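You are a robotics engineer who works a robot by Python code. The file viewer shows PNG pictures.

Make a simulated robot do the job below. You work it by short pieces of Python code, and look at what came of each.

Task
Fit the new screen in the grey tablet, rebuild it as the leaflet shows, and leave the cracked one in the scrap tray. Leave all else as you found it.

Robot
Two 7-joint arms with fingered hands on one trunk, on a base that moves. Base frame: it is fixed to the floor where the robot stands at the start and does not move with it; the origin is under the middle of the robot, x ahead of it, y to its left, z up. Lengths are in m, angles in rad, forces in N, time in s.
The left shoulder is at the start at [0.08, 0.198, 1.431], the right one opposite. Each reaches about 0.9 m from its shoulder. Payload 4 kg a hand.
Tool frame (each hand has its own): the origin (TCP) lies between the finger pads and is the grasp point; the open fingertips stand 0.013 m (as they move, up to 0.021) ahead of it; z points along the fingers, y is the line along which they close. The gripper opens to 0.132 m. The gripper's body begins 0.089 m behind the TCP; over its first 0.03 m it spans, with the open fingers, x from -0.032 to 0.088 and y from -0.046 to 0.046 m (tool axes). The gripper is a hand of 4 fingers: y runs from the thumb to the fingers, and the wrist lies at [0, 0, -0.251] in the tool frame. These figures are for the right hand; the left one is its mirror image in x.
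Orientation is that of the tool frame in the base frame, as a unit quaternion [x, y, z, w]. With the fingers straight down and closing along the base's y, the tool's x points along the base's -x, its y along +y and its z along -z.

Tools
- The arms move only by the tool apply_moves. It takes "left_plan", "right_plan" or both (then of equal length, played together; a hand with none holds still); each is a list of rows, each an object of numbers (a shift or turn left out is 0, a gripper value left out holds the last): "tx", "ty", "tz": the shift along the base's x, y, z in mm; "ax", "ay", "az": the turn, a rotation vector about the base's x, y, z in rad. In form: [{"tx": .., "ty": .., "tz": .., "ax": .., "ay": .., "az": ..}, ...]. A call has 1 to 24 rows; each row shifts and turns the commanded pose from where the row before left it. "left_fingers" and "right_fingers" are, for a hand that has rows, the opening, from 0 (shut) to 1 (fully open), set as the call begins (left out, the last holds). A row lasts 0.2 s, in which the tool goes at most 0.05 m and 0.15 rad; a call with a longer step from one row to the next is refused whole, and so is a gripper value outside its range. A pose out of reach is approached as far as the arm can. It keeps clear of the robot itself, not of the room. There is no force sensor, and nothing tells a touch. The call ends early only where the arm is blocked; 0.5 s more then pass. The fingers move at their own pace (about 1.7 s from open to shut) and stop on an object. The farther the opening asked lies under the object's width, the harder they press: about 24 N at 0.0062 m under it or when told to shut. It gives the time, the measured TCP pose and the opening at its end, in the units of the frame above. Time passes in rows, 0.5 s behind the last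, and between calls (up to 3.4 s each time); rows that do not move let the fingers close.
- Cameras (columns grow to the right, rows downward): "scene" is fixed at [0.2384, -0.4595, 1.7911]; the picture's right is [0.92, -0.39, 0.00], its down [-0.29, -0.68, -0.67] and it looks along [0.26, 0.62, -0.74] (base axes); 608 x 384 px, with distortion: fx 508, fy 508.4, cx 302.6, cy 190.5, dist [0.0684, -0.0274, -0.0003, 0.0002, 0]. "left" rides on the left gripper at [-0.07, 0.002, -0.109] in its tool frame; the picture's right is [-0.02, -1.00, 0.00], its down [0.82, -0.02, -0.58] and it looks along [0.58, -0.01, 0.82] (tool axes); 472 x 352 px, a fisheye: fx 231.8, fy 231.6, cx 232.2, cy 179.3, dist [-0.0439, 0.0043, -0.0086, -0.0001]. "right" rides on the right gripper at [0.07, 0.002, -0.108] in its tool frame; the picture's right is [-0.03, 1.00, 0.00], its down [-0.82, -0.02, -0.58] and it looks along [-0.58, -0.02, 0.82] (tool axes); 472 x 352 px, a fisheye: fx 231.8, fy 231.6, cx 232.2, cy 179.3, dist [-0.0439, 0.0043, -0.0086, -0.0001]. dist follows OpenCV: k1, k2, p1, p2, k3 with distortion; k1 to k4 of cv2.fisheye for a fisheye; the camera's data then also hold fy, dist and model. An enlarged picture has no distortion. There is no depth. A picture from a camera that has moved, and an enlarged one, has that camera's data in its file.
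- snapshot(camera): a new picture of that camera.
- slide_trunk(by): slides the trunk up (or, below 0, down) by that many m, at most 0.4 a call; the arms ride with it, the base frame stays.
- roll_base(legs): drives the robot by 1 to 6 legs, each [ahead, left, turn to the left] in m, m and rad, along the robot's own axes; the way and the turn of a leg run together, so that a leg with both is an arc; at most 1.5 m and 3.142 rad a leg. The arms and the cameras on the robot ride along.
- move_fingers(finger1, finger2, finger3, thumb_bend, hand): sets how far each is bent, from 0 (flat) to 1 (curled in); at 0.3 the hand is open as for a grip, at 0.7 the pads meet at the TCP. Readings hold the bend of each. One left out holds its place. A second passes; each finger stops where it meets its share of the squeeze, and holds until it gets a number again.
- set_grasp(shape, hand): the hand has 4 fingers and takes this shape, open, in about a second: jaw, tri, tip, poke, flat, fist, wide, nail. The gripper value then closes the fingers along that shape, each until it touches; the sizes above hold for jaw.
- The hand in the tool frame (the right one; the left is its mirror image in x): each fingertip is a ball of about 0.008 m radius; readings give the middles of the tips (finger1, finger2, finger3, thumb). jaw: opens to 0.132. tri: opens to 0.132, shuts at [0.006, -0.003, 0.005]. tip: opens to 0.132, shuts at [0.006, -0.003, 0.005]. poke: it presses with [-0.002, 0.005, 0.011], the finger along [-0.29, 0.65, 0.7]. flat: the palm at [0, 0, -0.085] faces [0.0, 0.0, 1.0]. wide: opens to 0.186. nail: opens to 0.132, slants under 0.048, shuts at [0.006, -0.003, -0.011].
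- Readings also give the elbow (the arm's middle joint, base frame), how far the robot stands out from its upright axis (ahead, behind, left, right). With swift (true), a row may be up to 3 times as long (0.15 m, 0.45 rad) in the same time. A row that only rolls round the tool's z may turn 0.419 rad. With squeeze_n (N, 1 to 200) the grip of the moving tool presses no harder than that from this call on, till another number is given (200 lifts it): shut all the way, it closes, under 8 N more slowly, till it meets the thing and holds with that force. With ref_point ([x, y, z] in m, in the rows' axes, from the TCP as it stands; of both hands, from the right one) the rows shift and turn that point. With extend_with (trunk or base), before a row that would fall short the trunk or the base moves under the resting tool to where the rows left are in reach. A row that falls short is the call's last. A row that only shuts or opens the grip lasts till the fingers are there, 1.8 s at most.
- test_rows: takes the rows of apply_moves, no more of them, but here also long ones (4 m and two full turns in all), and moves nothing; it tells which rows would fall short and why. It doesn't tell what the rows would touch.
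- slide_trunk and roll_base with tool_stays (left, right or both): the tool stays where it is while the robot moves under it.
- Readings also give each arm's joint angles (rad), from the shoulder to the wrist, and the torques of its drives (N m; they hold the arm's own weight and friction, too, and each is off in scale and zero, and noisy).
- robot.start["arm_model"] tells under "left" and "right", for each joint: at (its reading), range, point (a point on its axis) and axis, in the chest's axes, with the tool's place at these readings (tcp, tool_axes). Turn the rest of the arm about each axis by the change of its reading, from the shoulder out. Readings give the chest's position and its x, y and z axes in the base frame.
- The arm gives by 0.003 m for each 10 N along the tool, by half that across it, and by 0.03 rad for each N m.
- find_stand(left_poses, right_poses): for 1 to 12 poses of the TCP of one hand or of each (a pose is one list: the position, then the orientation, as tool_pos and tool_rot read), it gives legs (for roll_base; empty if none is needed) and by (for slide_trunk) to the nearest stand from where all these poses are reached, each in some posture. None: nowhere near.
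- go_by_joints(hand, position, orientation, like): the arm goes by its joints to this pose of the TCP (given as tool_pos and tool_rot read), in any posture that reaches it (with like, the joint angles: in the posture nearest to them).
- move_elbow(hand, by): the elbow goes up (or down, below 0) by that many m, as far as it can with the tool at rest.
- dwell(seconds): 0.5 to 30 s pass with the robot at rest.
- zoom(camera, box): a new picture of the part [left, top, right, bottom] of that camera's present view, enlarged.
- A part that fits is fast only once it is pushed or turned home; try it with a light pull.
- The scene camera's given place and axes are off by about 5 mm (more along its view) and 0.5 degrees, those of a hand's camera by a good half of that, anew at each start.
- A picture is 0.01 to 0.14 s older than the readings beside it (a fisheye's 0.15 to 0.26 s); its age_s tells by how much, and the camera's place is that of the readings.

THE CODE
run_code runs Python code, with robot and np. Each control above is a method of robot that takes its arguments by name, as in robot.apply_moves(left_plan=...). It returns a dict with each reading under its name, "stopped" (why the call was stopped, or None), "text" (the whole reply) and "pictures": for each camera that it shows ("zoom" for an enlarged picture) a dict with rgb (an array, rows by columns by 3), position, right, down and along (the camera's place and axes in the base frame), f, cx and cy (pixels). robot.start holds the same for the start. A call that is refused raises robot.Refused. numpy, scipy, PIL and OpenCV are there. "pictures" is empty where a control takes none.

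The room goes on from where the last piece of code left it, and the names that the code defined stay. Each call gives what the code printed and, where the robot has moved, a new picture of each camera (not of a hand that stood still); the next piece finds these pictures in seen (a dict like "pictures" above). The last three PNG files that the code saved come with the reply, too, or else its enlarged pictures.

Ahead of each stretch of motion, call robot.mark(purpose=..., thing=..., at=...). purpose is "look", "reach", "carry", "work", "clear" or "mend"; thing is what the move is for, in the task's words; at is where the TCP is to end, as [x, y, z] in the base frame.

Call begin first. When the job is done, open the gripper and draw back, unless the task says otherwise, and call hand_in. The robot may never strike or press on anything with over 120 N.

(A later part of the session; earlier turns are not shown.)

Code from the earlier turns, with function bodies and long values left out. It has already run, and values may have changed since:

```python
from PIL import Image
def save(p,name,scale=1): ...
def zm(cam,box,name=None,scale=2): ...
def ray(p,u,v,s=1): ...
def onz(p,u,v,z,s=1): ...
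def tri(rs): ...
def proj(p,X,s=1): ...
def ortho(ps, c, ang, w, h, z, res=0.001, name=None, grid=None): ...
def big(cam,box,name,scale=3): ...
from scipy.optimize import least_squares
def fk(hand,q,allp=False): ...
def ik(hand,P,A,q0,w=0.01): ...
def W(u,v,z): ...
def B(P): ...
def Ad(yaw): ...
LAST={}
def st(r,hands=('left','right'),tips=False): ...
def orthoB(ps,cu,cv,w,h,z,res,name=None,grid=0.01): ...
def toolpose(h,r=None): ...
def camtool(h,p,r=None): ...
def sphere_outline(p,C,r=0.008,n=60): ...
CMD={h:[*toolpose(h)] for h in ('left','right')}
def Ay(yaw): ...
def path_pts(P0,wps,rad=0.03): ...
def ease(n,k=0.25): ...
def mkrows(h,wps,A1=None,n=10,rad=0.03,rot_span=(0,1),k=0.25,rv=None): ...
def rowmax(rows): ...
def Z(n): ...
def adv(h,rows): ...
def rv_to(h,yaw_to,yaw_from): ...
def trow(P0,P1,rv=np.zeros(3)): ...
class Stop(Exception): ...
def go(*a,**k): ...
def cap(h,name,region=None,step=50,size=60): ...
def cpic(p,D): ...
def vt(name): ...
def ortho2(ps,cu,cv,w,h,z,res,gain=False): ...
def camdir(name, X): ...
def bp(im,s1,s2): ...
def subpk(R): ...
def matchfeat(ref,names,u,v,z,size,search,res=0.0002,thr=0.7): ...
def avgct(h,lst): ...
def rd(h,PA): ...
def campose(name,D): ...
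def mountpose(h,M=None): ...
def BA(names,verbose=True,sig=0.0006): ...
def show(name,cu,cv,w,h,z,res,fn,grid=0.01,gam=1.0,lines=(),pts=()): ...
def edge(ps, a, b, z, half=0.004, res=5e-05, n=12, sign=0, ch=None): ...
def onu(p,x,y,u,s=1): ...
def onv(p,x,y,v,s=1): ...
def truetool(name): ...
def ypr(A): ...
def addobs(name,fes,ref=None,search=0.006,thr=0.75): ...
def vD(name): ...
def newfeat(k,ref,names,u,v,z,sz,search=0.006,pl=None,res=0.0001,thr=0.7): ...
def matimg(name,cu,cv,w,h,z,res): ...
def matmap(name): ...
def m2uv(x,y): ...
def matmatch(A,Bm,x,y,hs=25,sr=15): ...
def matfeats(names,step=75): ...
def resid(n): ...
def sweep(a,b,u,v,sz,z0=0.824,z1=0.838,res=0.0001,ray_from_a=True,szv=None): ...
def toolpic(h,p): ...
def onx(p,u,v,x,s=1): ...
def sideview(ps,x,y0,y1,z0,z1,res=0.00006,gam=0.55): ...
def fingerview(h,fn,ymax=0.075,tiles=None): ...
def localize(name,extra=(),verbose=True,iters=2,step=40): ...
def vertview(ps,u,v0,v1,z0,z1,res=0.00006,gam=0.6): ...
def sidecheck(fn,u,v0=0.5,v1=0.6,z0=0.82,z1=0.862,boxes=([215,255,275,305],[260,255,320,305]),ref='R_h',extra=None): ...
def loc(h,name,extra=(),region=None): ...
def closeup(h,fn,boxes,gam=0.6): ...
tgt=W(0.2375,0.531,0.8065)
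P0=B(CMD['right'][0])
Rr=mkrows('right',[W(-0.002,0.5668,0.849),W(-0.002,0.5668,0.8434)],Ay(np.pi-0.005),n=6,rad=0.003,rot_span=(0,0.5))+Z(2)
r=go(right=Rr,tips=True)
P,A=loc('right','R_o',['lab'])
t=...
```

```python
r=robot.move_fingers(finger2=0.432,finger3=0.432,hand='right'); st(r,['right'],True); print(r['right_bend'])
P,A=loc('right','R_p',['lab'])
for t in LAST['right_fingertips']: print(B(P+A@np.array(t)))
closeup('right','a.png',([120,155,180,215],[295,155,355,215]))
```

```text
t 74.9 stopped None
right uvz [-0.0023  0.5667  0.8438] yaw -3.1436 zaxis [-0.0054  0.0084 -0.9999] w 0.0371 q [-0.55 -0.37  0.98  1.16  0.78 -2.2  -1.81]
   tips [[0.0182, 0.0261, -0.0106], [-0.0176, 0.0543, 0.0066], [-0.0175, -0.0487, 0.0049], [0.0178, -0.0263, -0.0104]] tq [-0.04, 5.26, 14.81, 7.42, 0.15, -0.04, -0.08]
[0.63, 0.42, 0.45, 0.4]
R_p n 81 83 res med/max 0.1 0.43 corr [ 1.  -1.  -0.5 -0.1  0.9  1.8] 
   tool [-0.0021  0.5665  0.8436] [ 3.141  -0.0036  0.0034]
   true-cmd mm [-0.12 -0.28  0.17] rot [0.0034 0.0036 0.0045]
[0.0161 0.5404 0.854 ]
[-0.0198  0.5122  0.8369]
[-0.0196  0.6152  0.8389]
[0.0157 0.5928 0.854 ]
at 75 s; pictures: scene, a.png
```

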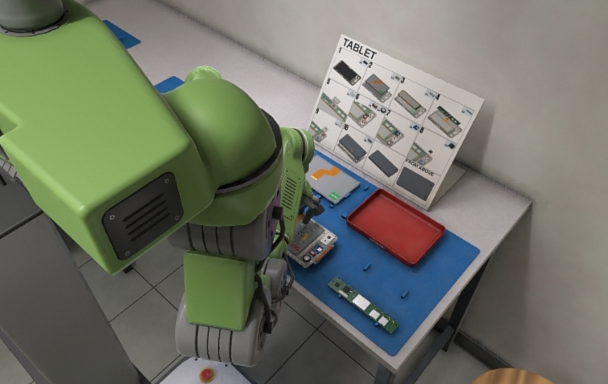

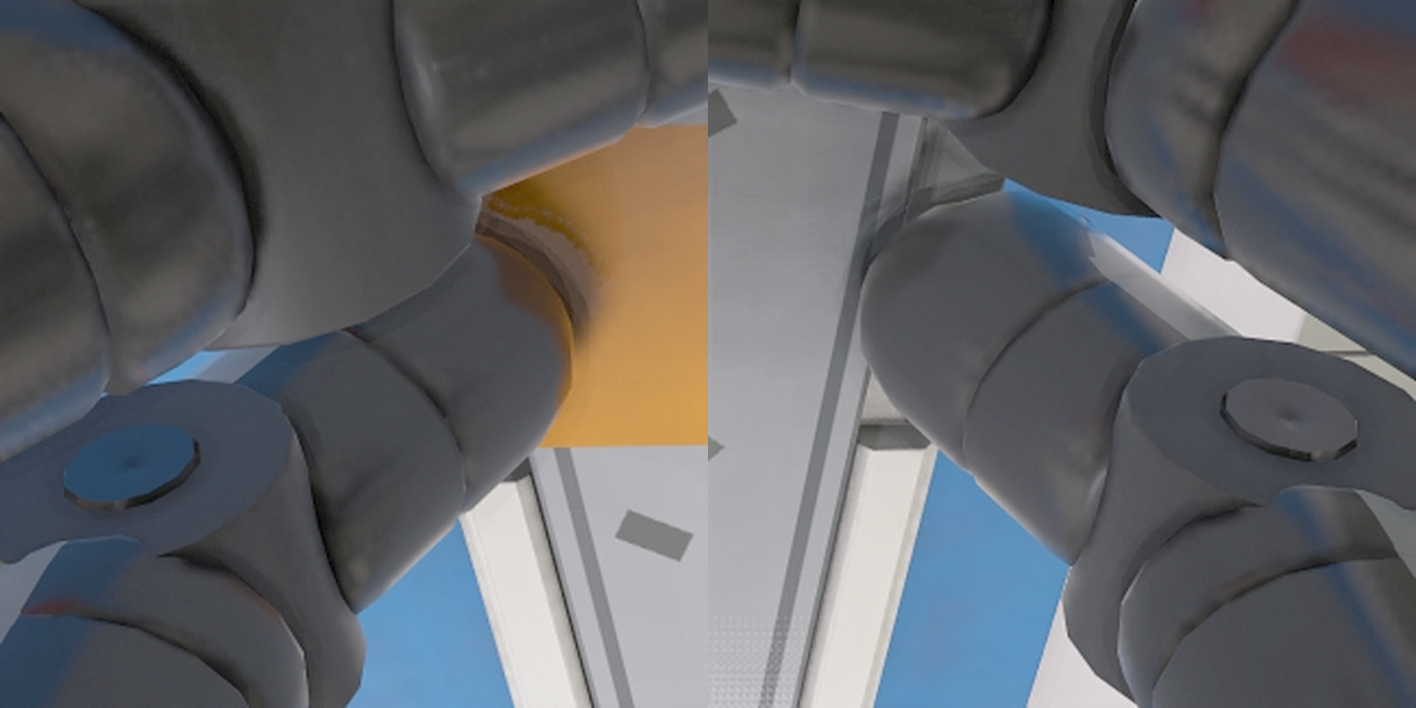

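```python
r=robot.move_fingers(finger2=0.6,finger3=0.6,hand='right'); st(r,['right'],True); print(r['right_bend'])
r=robot.dwell(seconds=0.5); st(r,['right'],True)
P,A=loc('right','R_q',['lab'])
for t in LAST['right_fingertips']: print(B(P+A@np.array(t)))
closeup('right','a.png',([120,155,180,215],[295,155,355,215]))
```

```text
t 75.8 stopped None
right uvz [-0.0018  0.5642  0.8435] yaw -3.1409 zaxis [-0.0077  0.0046 -1.    ] w 0.0371 q [-0.55 -0.37  0.98  1.16  0.78 -2.2  -1.81]
   tips [[0.0182, 0.0261, -0.0106], [-0.0182, 0.0465, 0.0051], [-0.0178, -0.0493, 0.0063], [0.0178, -0.0263, -0.0104]] tq [0.27, 5.37, 14.18, 6.68, -0.28, -0.01, -0.02]
[0.63, 0.46, 0.45, 0.99]
t 76.3 stopped None
right uvz [-0.0018  0.5642  0.8435] yaw -3.1409 zaxis [-0.0077  0.0046 -1.    ] w 0.0371 q [-0.55 -0.37  0.98  1.16  0.78 -2.2  -1.81]
   tips [[0.0182, 0.0261, -0.0106], [-0.0182, 0.0465, 0.0051], [-0.0178, -0.0493, 0.0063], [0.0178, -0.0263, -0.0104]] tq [-0.07, 5.73, 14.91, 6.32, -0.2, -0.08, -0.04]
R_q n 80 82 res med/max 0.09 0.5 corr [ 1.2 -0.   0.2 -0.1  1.2  2. ] 
   tool [-0.0021  0.5656  0.8443] [-3.1414 -0.0055  0.0028]
   true-cmd mm [-0.09 -1.2   0.9 ] rot [0.0029 0.0055 0.0052]
[0.0162 0.5395 0.8547]
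[-0.0203  0.5191  0.8392]
[-0.0199  0.6149  0.8382]
[0.0158 0.5919 0.8547]
at 76 s; pictures: scene, a.png
```

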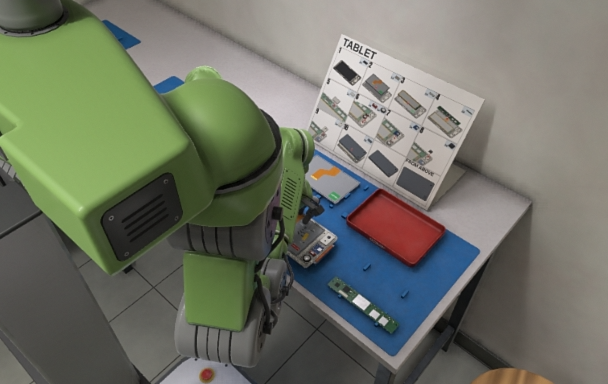

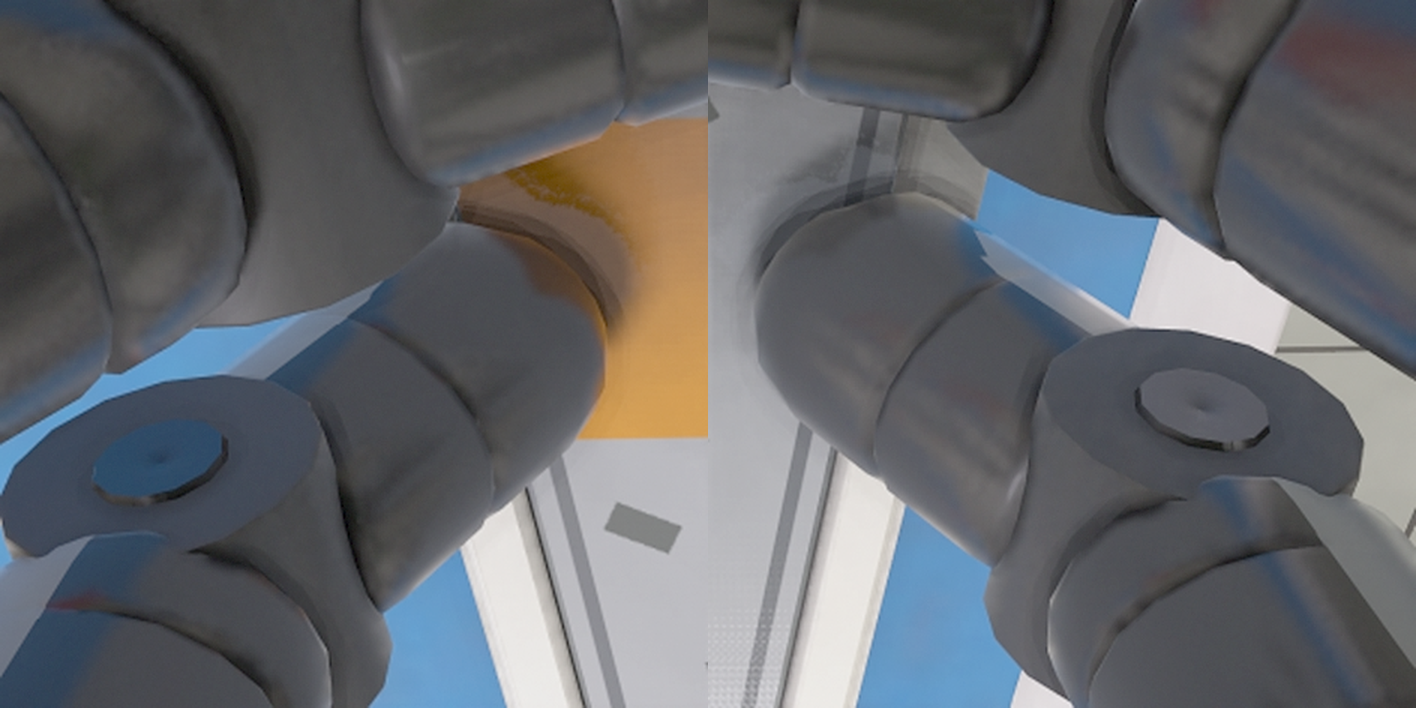

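```python
robot.mark(purpose='work',thing='cracked screen',at=list(W(-0.002,0.566,0.853)))
r=go(right=[dict(tz=1.5)]*4+[dict(tz=2.0)]*2+Z(1),tips=True)
p=zm('right',[110,0,360,270]);save(p,'a.png',2.5)
p=zm('scene',[290,215,345,270]);save(p,'b.png',2)
```

```text
t 77.9 stopped None
right uvz [-0.001   0.5664  0.8532] yaw -3.1409 zaxis [-0.0038  0.0023 -1.    ] w 0.0371 q [-0.55 -0.38  1.01  1.15  0.8  -2.23 -1.79]
   tips [[0.0182, 0.0261, -0.0106], [-0.0182, 0.0465, 0.0051], [-0.0179, -0.0502, 0.0063], [0.0178, -0.0263, -0.0104]] tq [0.22, 6.67, 18.39, 8.56, -0.02, -0.01, -0.06]
   cmd [-0.002   0.5668  0.8534] meas-cmd mm [ 1.  -0.4 -0.2] rot [0.0023 0.0038 0.0057]
at 78 s; pictures: scene, right, a.png, b.png
```

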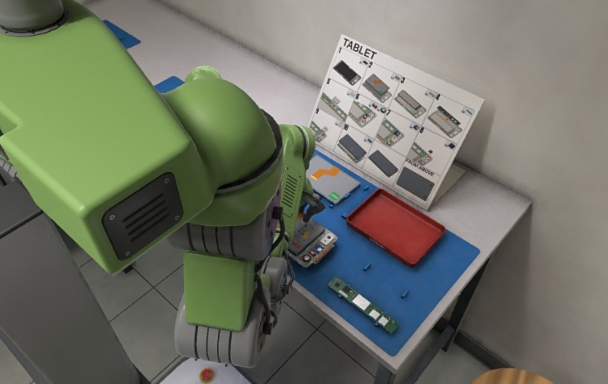

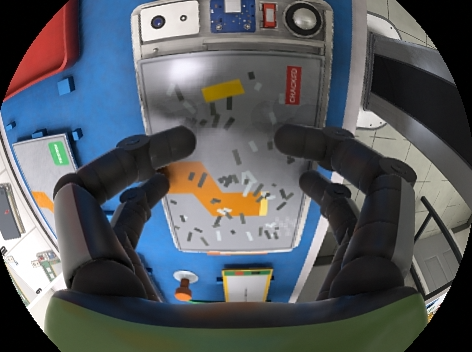

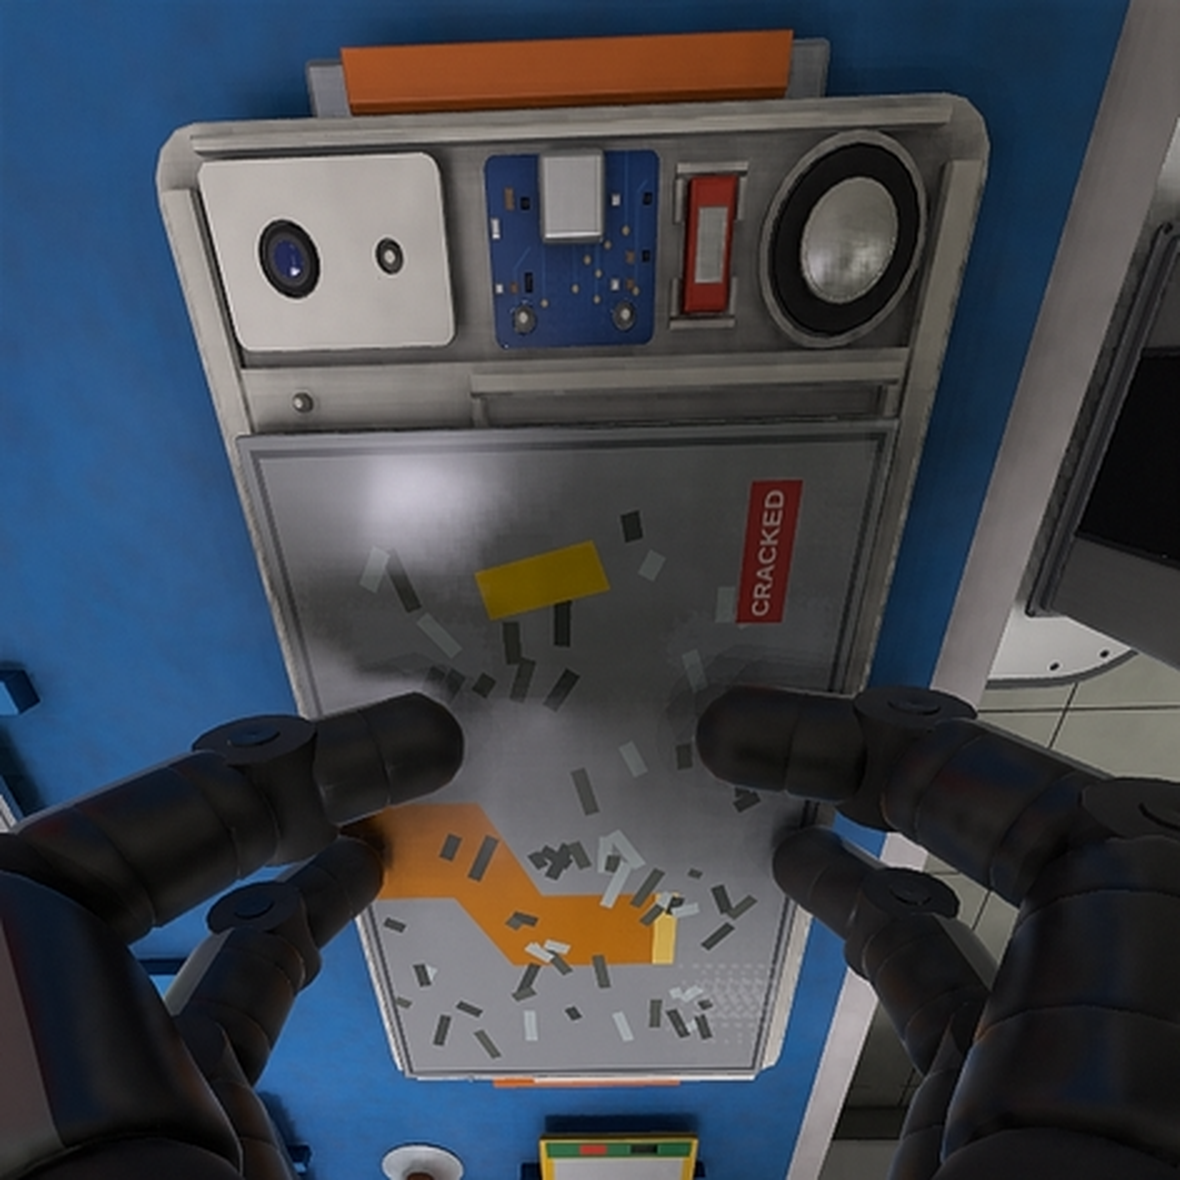

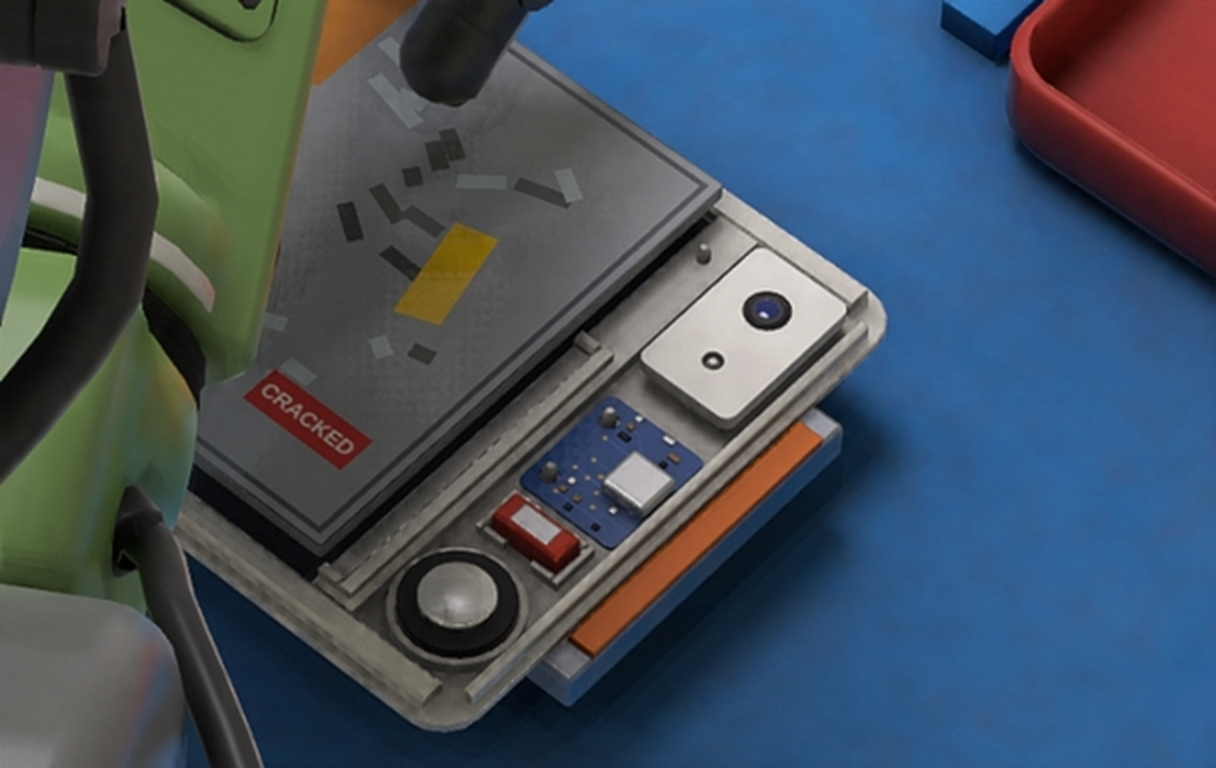

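```python
ims=[show(n,0.17,0.745,0.26,0.2,0.818,0.00037,None) for n in ('S0','R_a','R_d','R_n')]
Image.fromarray(np.vstack([np.hstack(ims[:2]),np.hstack(ims[2:])])).save('a.png')
```

```text
at 78 s; pictures: a.png
```

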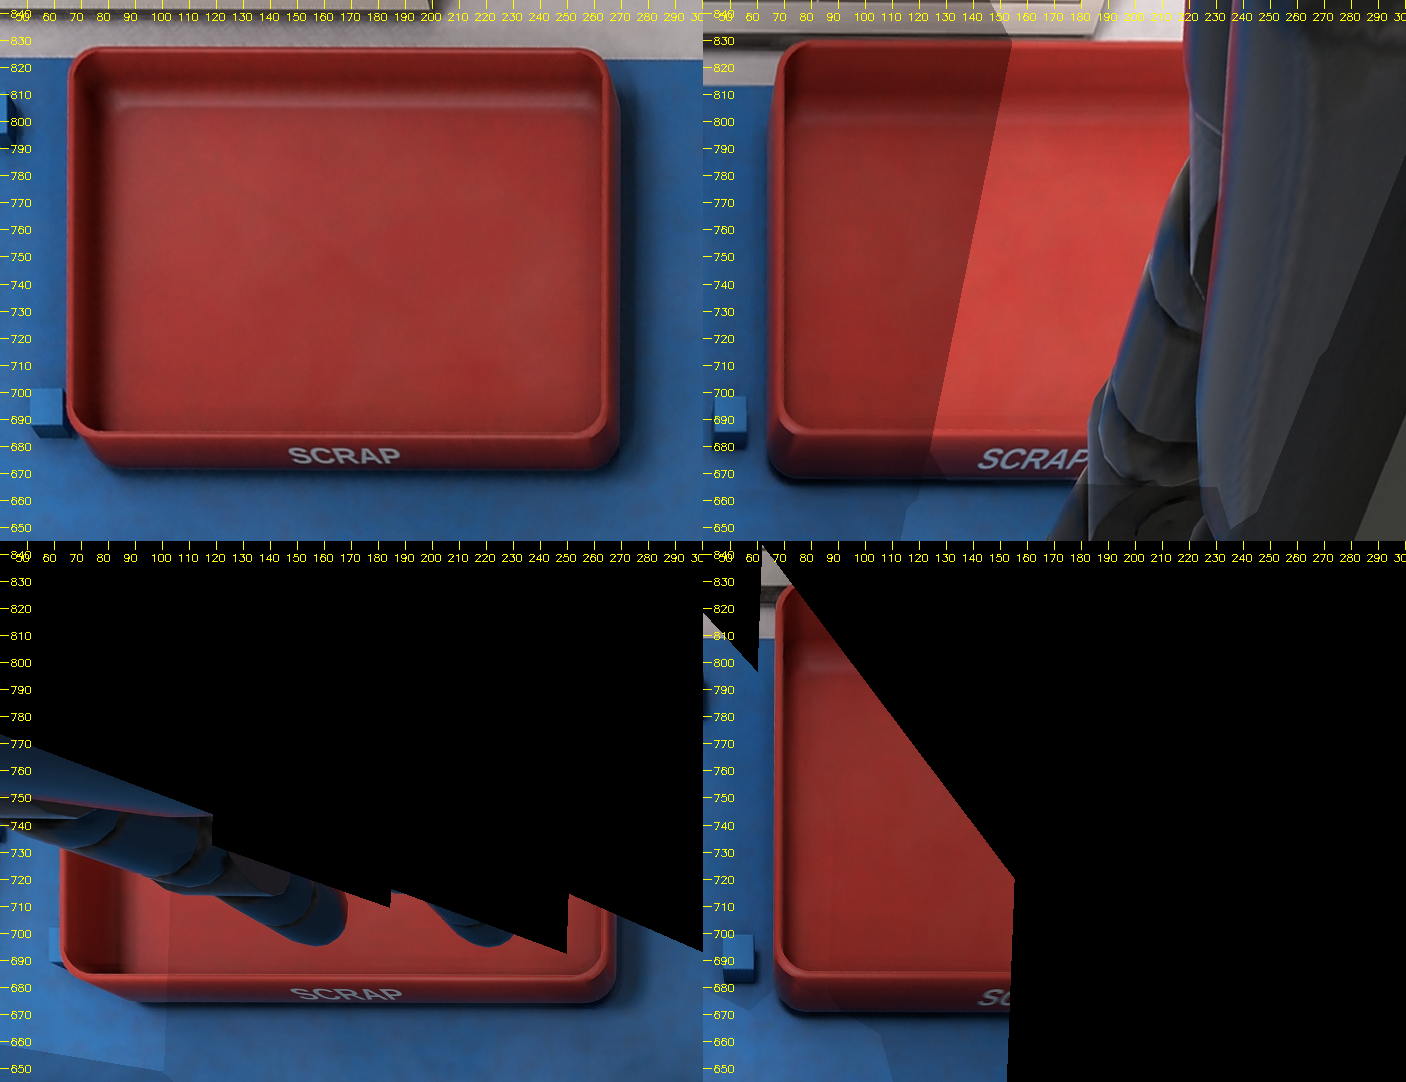

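```python
cap('right','R_r',(110,20,360,280),step=55,size=65)
tgt=W(0.1845,0.7535,0.8205)
robot.mark(purpose='carry',thing='cracked screen',at=list(tgt))
P0=B(CMD['right'][0])
Rr=mkrows('right',[W(P0[0],P0[1],0.872),W(0.1845,0.7535,0.872),W(0.1845,0.7535,0.8255)],n=21,rad=0.02)+[dict(tz=-2.5)]*2+Z(1)
print(rowmax(Rr)); t=robot.test_rows(right_plan=Rr)['text'];print(t)
if 'every row' in t:
    r=go(right=Rr,tips=True)
    p=zm('right',[90,0,380,290]);save(p,'a.png',2.5)
    p=zm('scene',[340,180,450,275]);save(p,'b.png',2)
```

```text
(np.float64(18.883405429244743), np.float64(0.0))
every row is in reach
right fingertips at the last pose, as now bent (base frame): [[0.744, 0.122, 0.83], [0.71, 0.146, 0.815], [0.798, 0.187, 0.814], [0.792, 0.144, 0.831]]
t 82.8 stopped None
right uvz [0.1836 0.7528 0.8221] yaw -3.1409 zaxis [-0.0038  0.0023 -1.    ] w 0.0371 q [-0.02  0.28  0.56  0.77  0.65 -1.96 -2.48]
   tips [[0.0182, 0.0261, -0.0106], [-0.0182, 0.0465, 0.0051], [-0.0179, -0.0502, 0.0063], [0.0178, -0.0263, -0.0104]] tq [-0.04, 12.03, 16.27, 7.11, 0.18, 0.2, -0.01]
   cmd [0.1845 0.7535 0.8205] meas-cmd mm [-0.9 -0.7  1.6] rot [0.0023 0.0038 0.0057]
at 83 s; pictures: scene, right, a.png, b.png
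```

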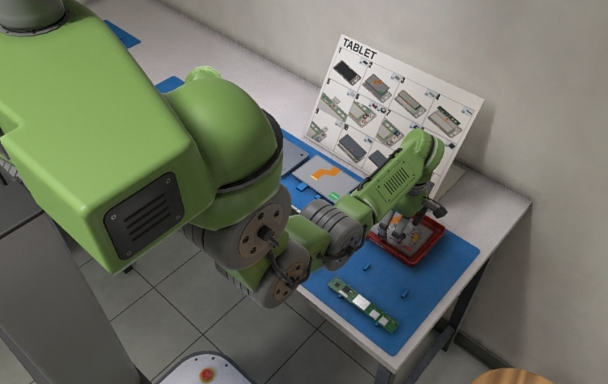

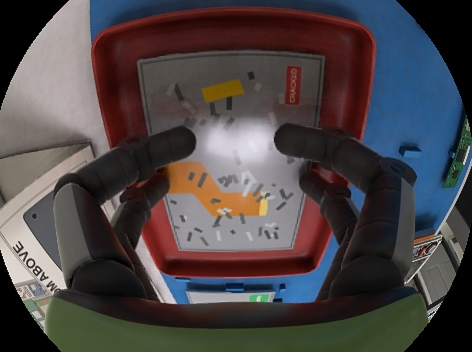

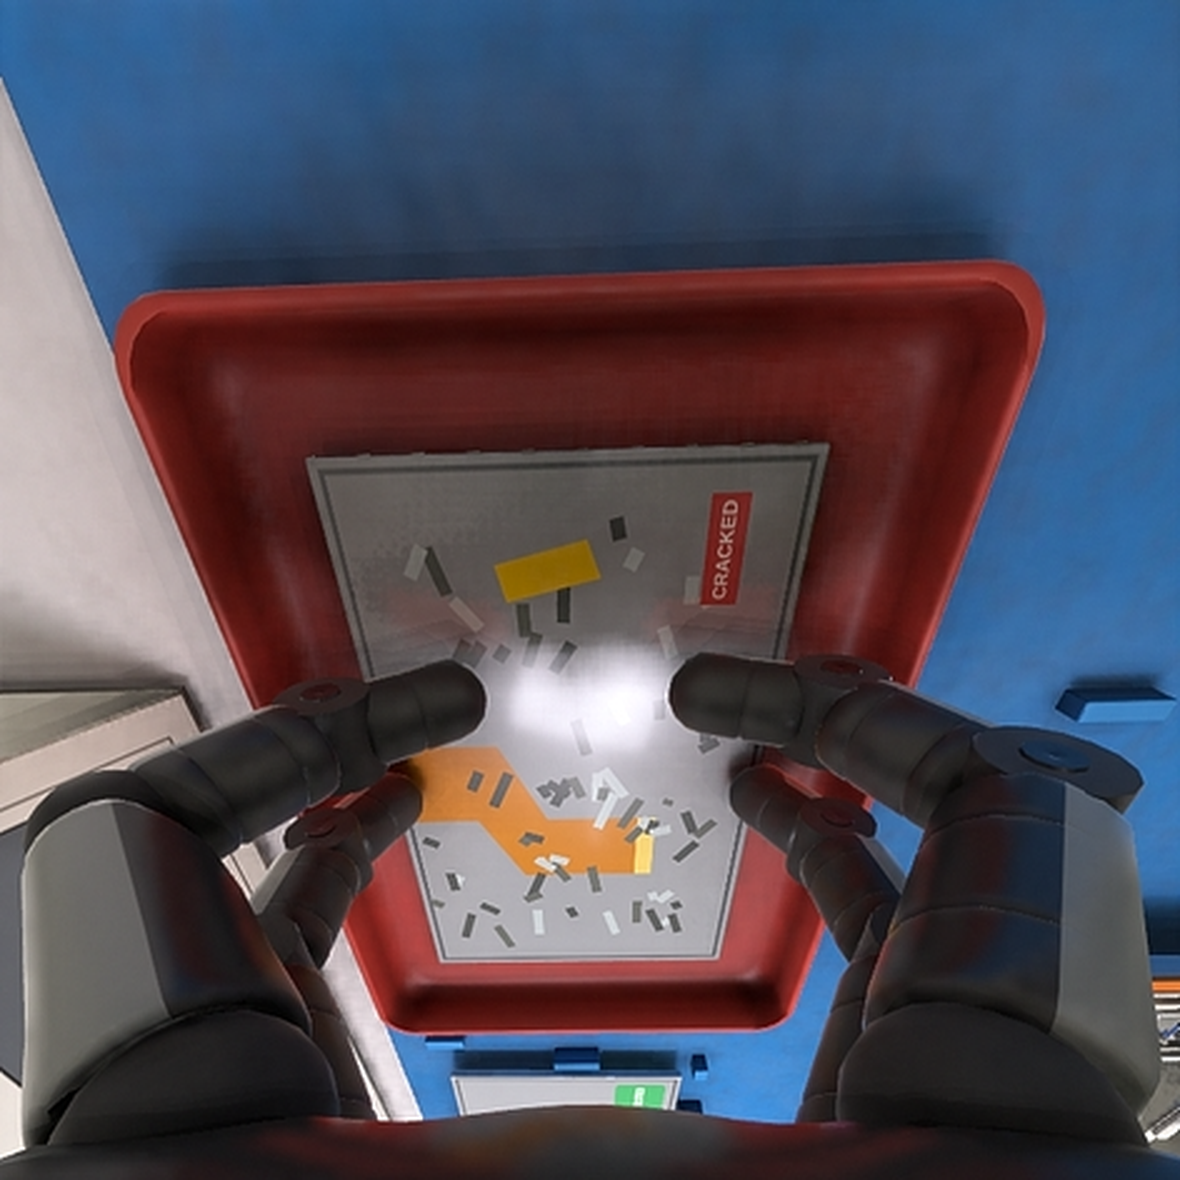

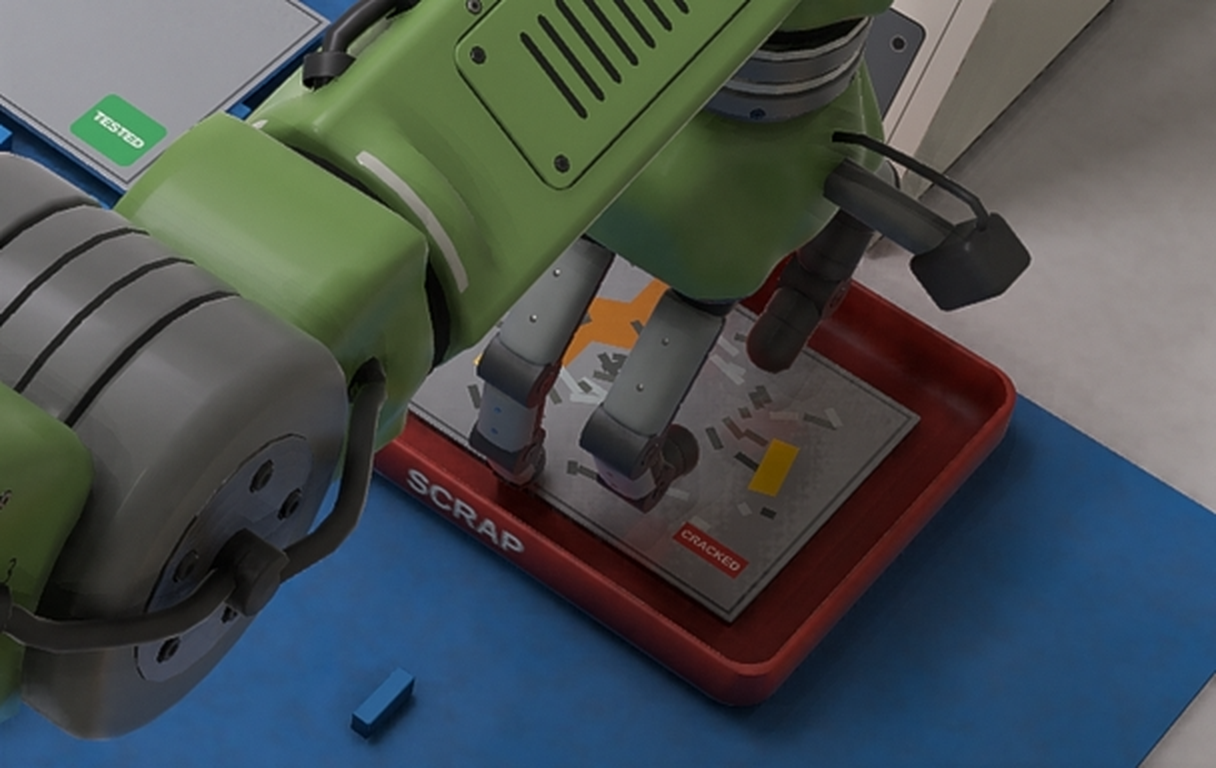

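```python
robot.mark(purpose='clear',thing='cracked screen',at=list(W(0.1845,0.7535,0.86)))
r=robot.move_fingers(finger2=0.428,finger3=0.428,hand='right'); st(r,['right'],True); print(r['right_bend'])
def rectfit(ps,c,yaw,L,Wd,z,half=0.002,chs=None,segs=None,verbose=True):
    R2=np.array([[np.cos(yaw),-np.sin(yaw)],[np.sin(yaw),np.cos(yaw)]]);c=np.array(c)
    sides=segs or {'far':((-L*.45,Wd/2),(L*.45,Wd/2)),'near':((L*.45,-Wd/2),(-L*.45,-Wd/2)),'left':((-L/2,-Wd*.45),(-L/2,Wd*.45)),'right':((L/2,Wd*.45),(L/2,-Wd*.45))}
    E={k:edge(ps,c+R2@np.array(a),c+R2@np.array(b),z,half=half,n=16,ch=chs) for k,(a,b) in sides.items()}
    def f(x):
        Rr=np.array([[np.cos(x[2]),-np.sin(x[2])],[np.sin(x[2]),np.cos(x[2])]]);r=[]
        for k,e in E.items():
            if len(e)==0: continue
            q=(e-x[:2])@Rr
            r.append({'f':q[:,1]-x[4]/2,'n':q[:,1]+x[4]/2,'l':q[:,0]+x[3]/2,'r':q[:,0]-x[3]/2}[k[0]])
        return np.r_[np.concatenate(r)/0.0001,(x[3]-L)/0.002,(x[4]-Wd)/0.002]
    s=least_squares(f,np.r_[c,yaw,L,Wd],loss='cauchy',x_scale=0.001)
    if verbose: print(np.round(s.x,5),'inliers',int((np.abs(s.fun)<2).sum()),len(s.fun))
    return s.x
for n in ('S0','R_a','R_b'):
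    x=rectfit(vt(n),(-0.063,0.7635),-0.022,0.156,0.1004,0.811,chs=[-1,-0.5,0])
x=rectfit(vt('R_n'),(-0.0205,0.5668),-0.003,0.156,0.1004,0.8298,half=0.0008,chs=[-1,-1,-1])
a=show('S0',-0.063,0.7635,0.18,0.12,0.811,0.00016,None);b=show('R_a',-0.063,0.7635,0.18,0.12,0.811,0.00016,None)
Image.fromarray(np.vstack([a,b])).save('a.png')
```

```text
t 84.1 stopped None
right uvz [0.184  0.7525 0.8207] yaw -3.1409 zaxis [-0.0049  0.004  -1.    ] w 0.0371 q [-0.02  0.28  0.56  0.77  0.65 -1.96 -2.48]
   tips [[0.0182, 0.0261, -0.0106], [-0.0192, 0.052, 0.0062], [-0.0176, -0.0516, 0.0059], [0.0178, -0.0263, -0.0104]] tq [0.34, 11.9, 17.67, 8.22, 0.04, -0.1, 0.02]
[0.63, 0.43, 0.43, 0.4]
[-0.064   0.7636 -0.0268  0.156   0.1011] inliers 64 66
[-0.0639  0.7635 -0.0262  0.1558  0.1011] inliers 58 66
[-0.064   0.7635 -0.027   0.1559  0.1009] inliers 66 66
[-0.0204  0.5671 -0.0028  0.1557  0.1004] inliers 47 66
at 84 s; pictures: scene, a.png
```

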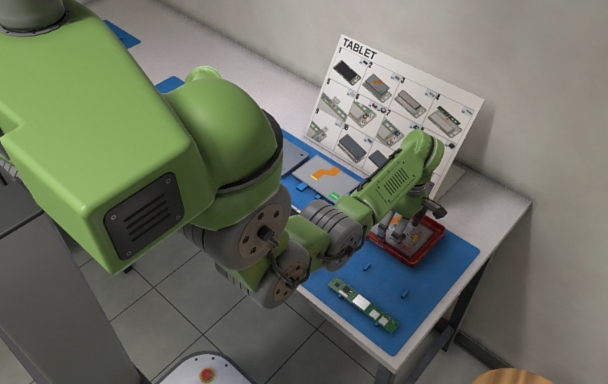

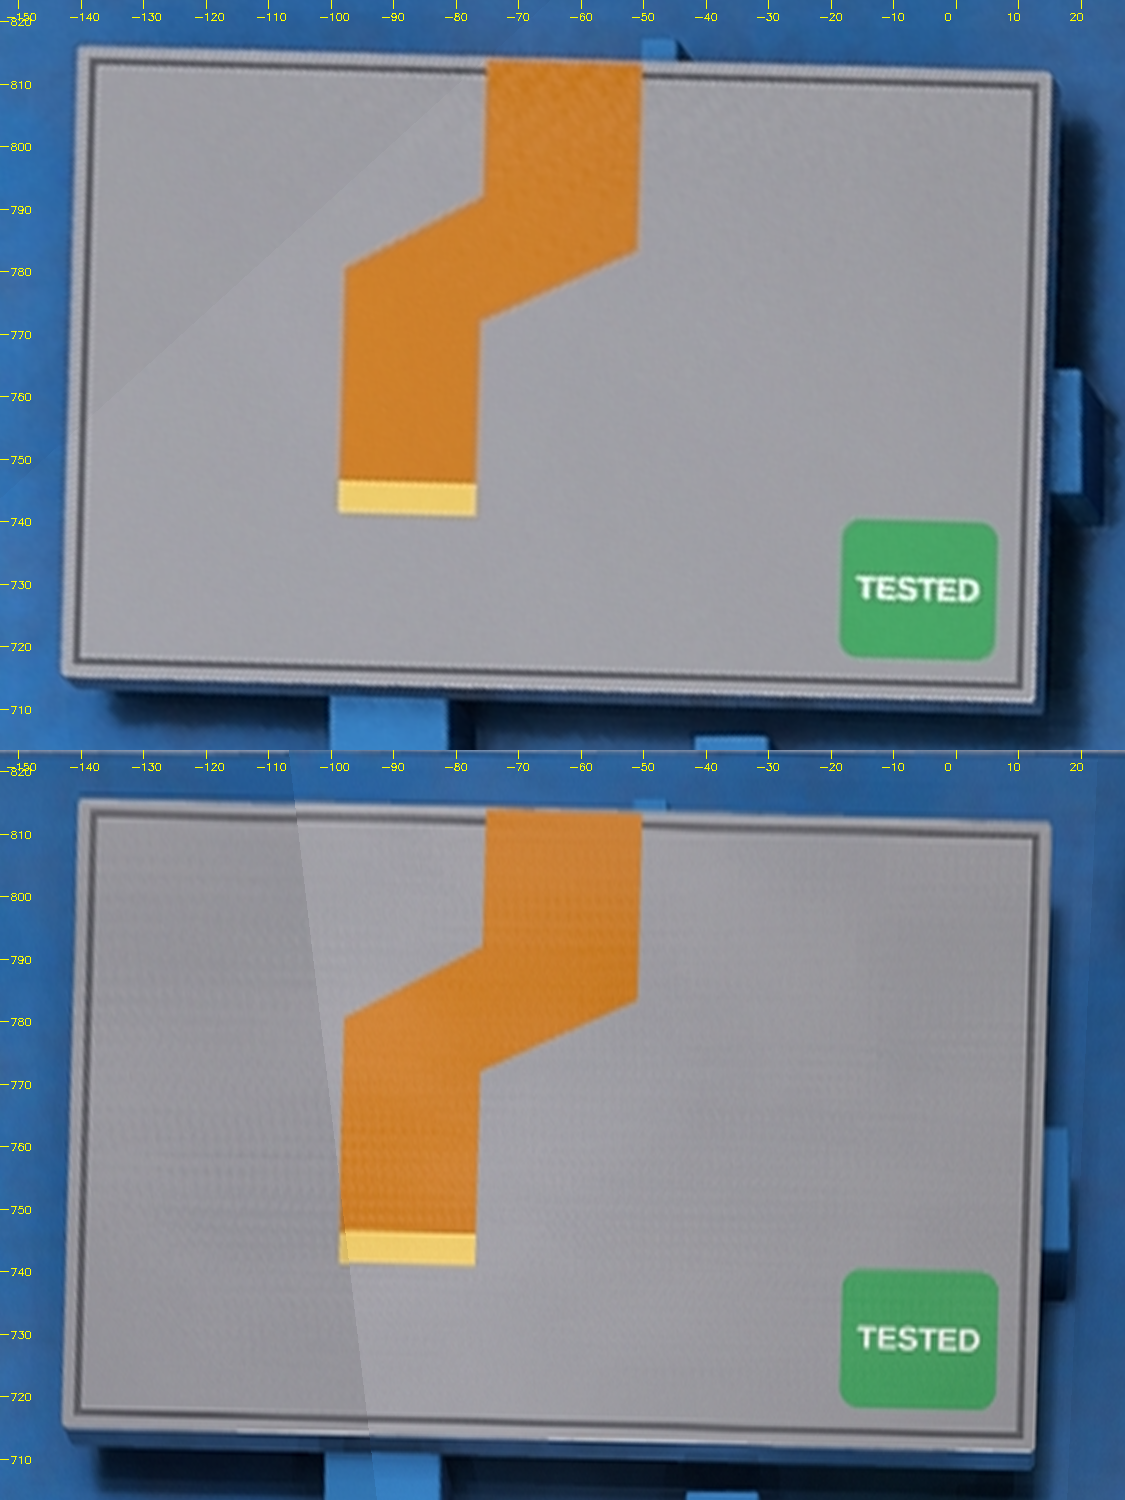

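```python
P0=B(CMD['right'][0])
Rr=mkrows('right',[W(P0[0],P0[1],0.866),W(-0.046,0.763,0.866),W(-0.046,0.763,0.836)],Ay(np.pi-0.027),n=17,rad=0.025,rot_span=(0.15,0.8))+Z(2)
print(rowmax(Rr)); t=robot.test_rows(right_plan=Rr+[dict(tz=-12.)])['text'];print(t)
if 'every row' in t:
    robot.mark(purpose='reach',thing='new screen',at=list(W(-0.046,0.763,0.825)))
    r=go(right=Rr,tips=True)
    P,A=loc('right','R_s',['lab','yel'],region=(90,0,450,280))
    for t in LAST['right_fingertips']: print(B(P+A@np.array(t)))
    x=rectfit(vt('R_s'),(-0.064,0.7635),-0.027,0.156,0.101,0.811,chs=[-1,-0.5,0])
    show('R_s',-0.063,0.7635,0.2,0.14,0.811,0.00016,'a.png');
```

```text
(np.float64(21.380662678778297), np.float64(0.0024951631196210846))
every row is in reach
right fingertips at the last pose, as now bent (base frame): [[0.655, 0.336, 0.834], [0.617, 0.359, 0.818], [0.712, 0.4, 0.819], [0.703, 0.357, 0.835]]
t 88.0 stopped None
right uvz [-0.0466  0.7625  0.835 ] yaw -3.1597 zaxis [ 0.  0. -1.] w 0.0371 q [-0.44  0.66  0.34  0.49  0.56 -1.79 -2.12]
   tips [[0.0182, 0.0261, -0.0106], [-0.0177, 0.0479, 0.0059], [-0.0178, -0.0529, 0.0048], [0.0178, -0.0263, -0.0104]] tq [0.35, 15.81, 19.65, 8.96, -0.1, 0.07, -0.05]
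   cmd [-0.046  0.763  0.836] meas-cmd mm [-0.6 -0.5 -1. ] rot [-0.     -0.      0.0089]
R_s n 59 63 res med/max 0.16 0.62 corr [ 1.4  1.9  0.8 -1.   0.3  0.5] 
   tool [-0.0454  0.7617  0.8354] [3.1227 0.001  0.0008]
   true-cmd mm [ 0.59 -1.31 -0.61] rot [ 0.0008 -0.001   0.0081]
[-0.0277  0.7352  0.846 ]
[-0.064   0.7141  0.8294]
[-0.0622  0.8149  0.8306]
[-0.0271  0.7876  0.8458]
[-0.064   0.7635 -0.027   0.1561  0.1009] inliers 60 66
at 88 s; pictures: scene, right, a.png
```

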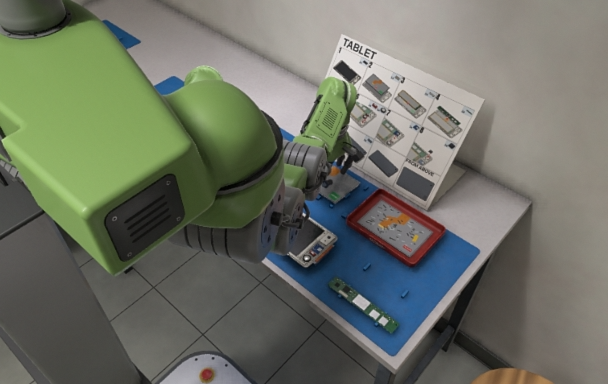

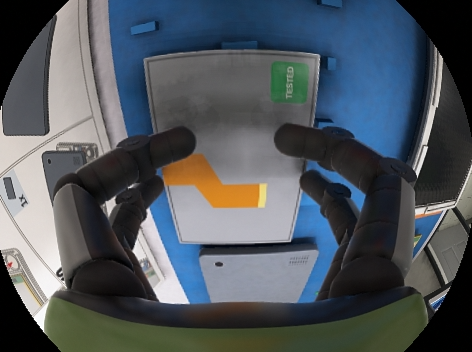

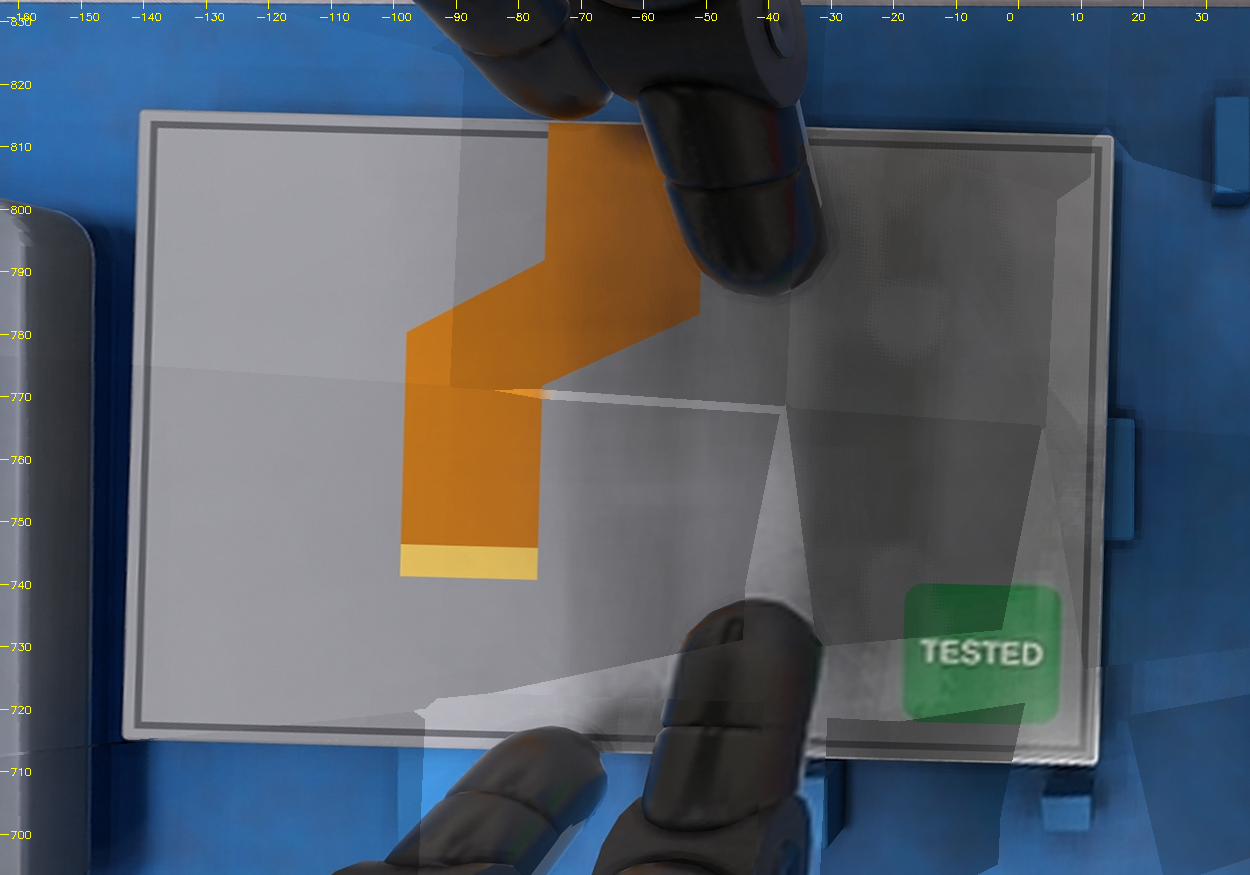

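```python
CMD['right']=[P,A]
Rr=mkrows('right',[W(-0.0462,0.7607,0.829),W(-0.0462,0.7607,0.8249)],Ay(np.pi-0.026),n=5,rad=0.003,rot_span=(0,0.5))+Z(1)
r=go(right=Rr,tips=True)
P,A=toolpose('right')
for t in LAST['right_fingertips']: print(B(P+A@np.array(t)))
closeup('right','a.png',([120,155,180,215],[295,155,355,215]))
```

```text
t 89.3 stopped None
right uvz [-0.0456  0.7616  0.8258] yaw -3.1697 zaxis [-0.0017 -0.0011 -1.    ] w 0.0371 q [-0.44  0.69  0.3   0.47  0.54 -1.75 -2.13]
   tips [[0.0182, 0.0261, -0.0106], [-0.0177, 0.0479, 0.0059], [-0.0178, -0.0529, 0.0048], [0.0178, -0.0263, -0.0104]] tq [0.53, 15.19, 17.07, 6.76, -0.16, -0.03, -0.08]
   cmd [-0.0462  0.7607  0.8249] meas-cmd mm [0.6 0.9 0.9] rot [-0.0011  0.0017 -0.0021]
[-0.0281  0.735   0.8364]
[-0.0646  0.7142  0.82  ]
[-0.0619  0.8149  0.821 ]
[-0.027   0.7874  0.8361]
at 89 s; pictures: scene, right, a.png
```

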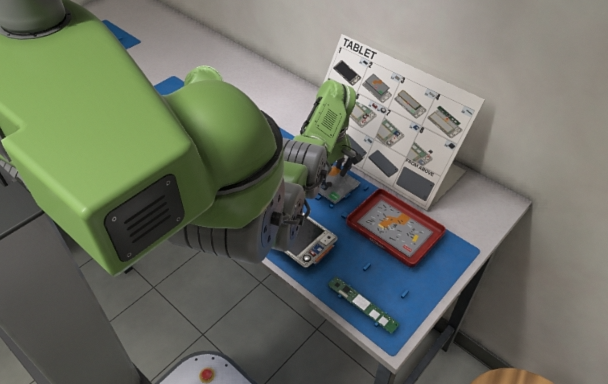

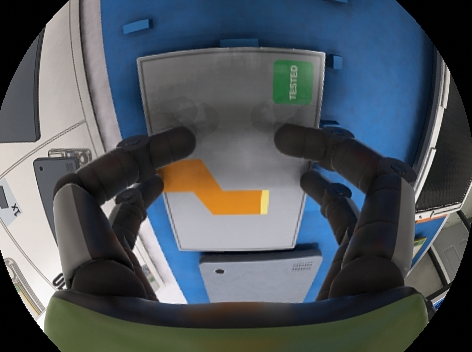

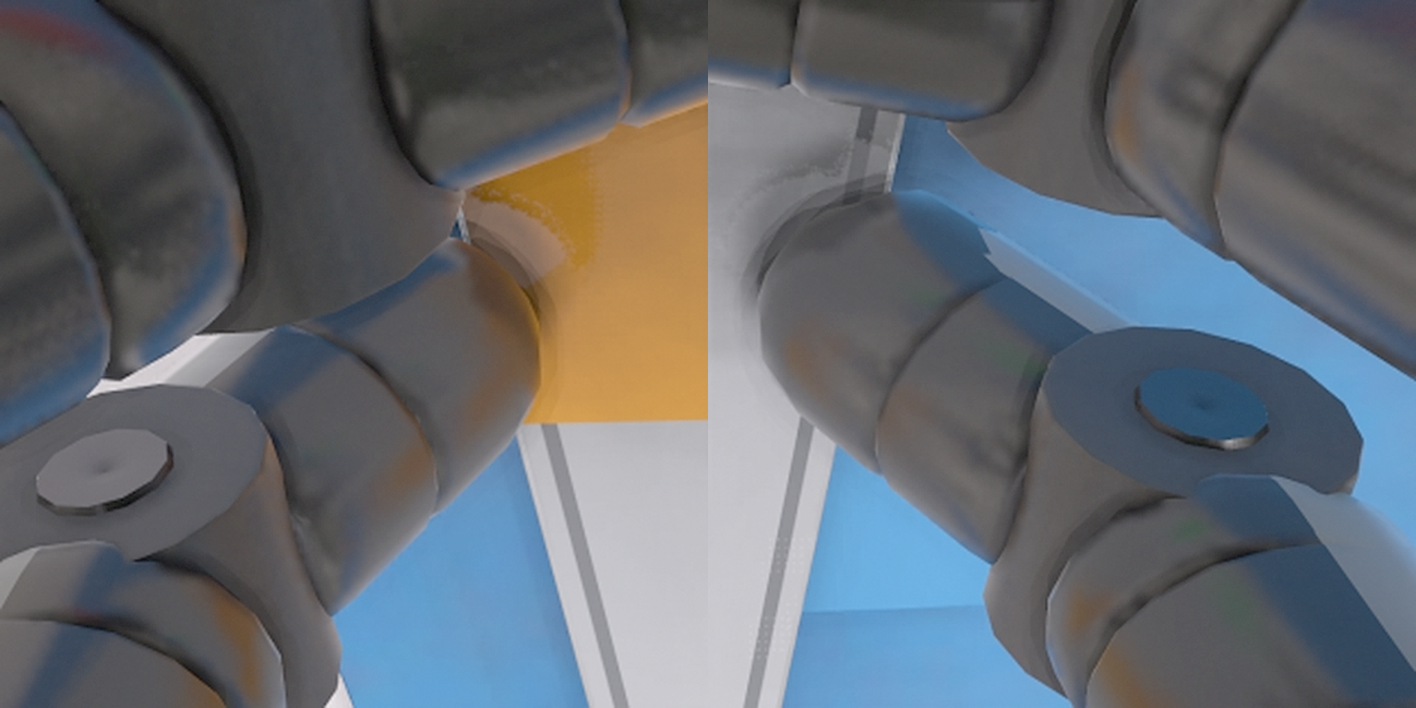

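```python
P,A=loc('right','R_t',[],region=(90,0,450,280))
for t in LAST['right_fingertips']: print(B(P+A@np.array(t)))
x=rectfit(vt('R_t'),(-0.064,0.7635),-0.027,0.156,0.101,0.811,chs=[-1,-0.5,0])
print(B(truetool('R_q')[0]))
```

```text
R_t n 50 50 res med/max 0.13 0.49 corr [ 1.1  1.6  1.8  0.1  1.3 -0.3] 
   tool [-0.047   0.7619  0.8261] [3.1135 0.0005 0.0003]
   true-cmd mm [-0.81  1.17  1.16] rot [ 0.0003 -0.0005 -0.0021]
[-0.0296  0.7353  0.8367]
[-0.066   0.7145  0.8201]
[-0.0633  0.8153  0.8213]
[-0.0285  0.7877  0.8365]
[-0.064   0.7635 -0.0271  0.1561  0.1008] inliers 61 66
[-0.0021  0.5656  0.8443]
at 89 s; pictures: 1037_zoom.png, 1038_zoom.png, 1039_zoom.png
```

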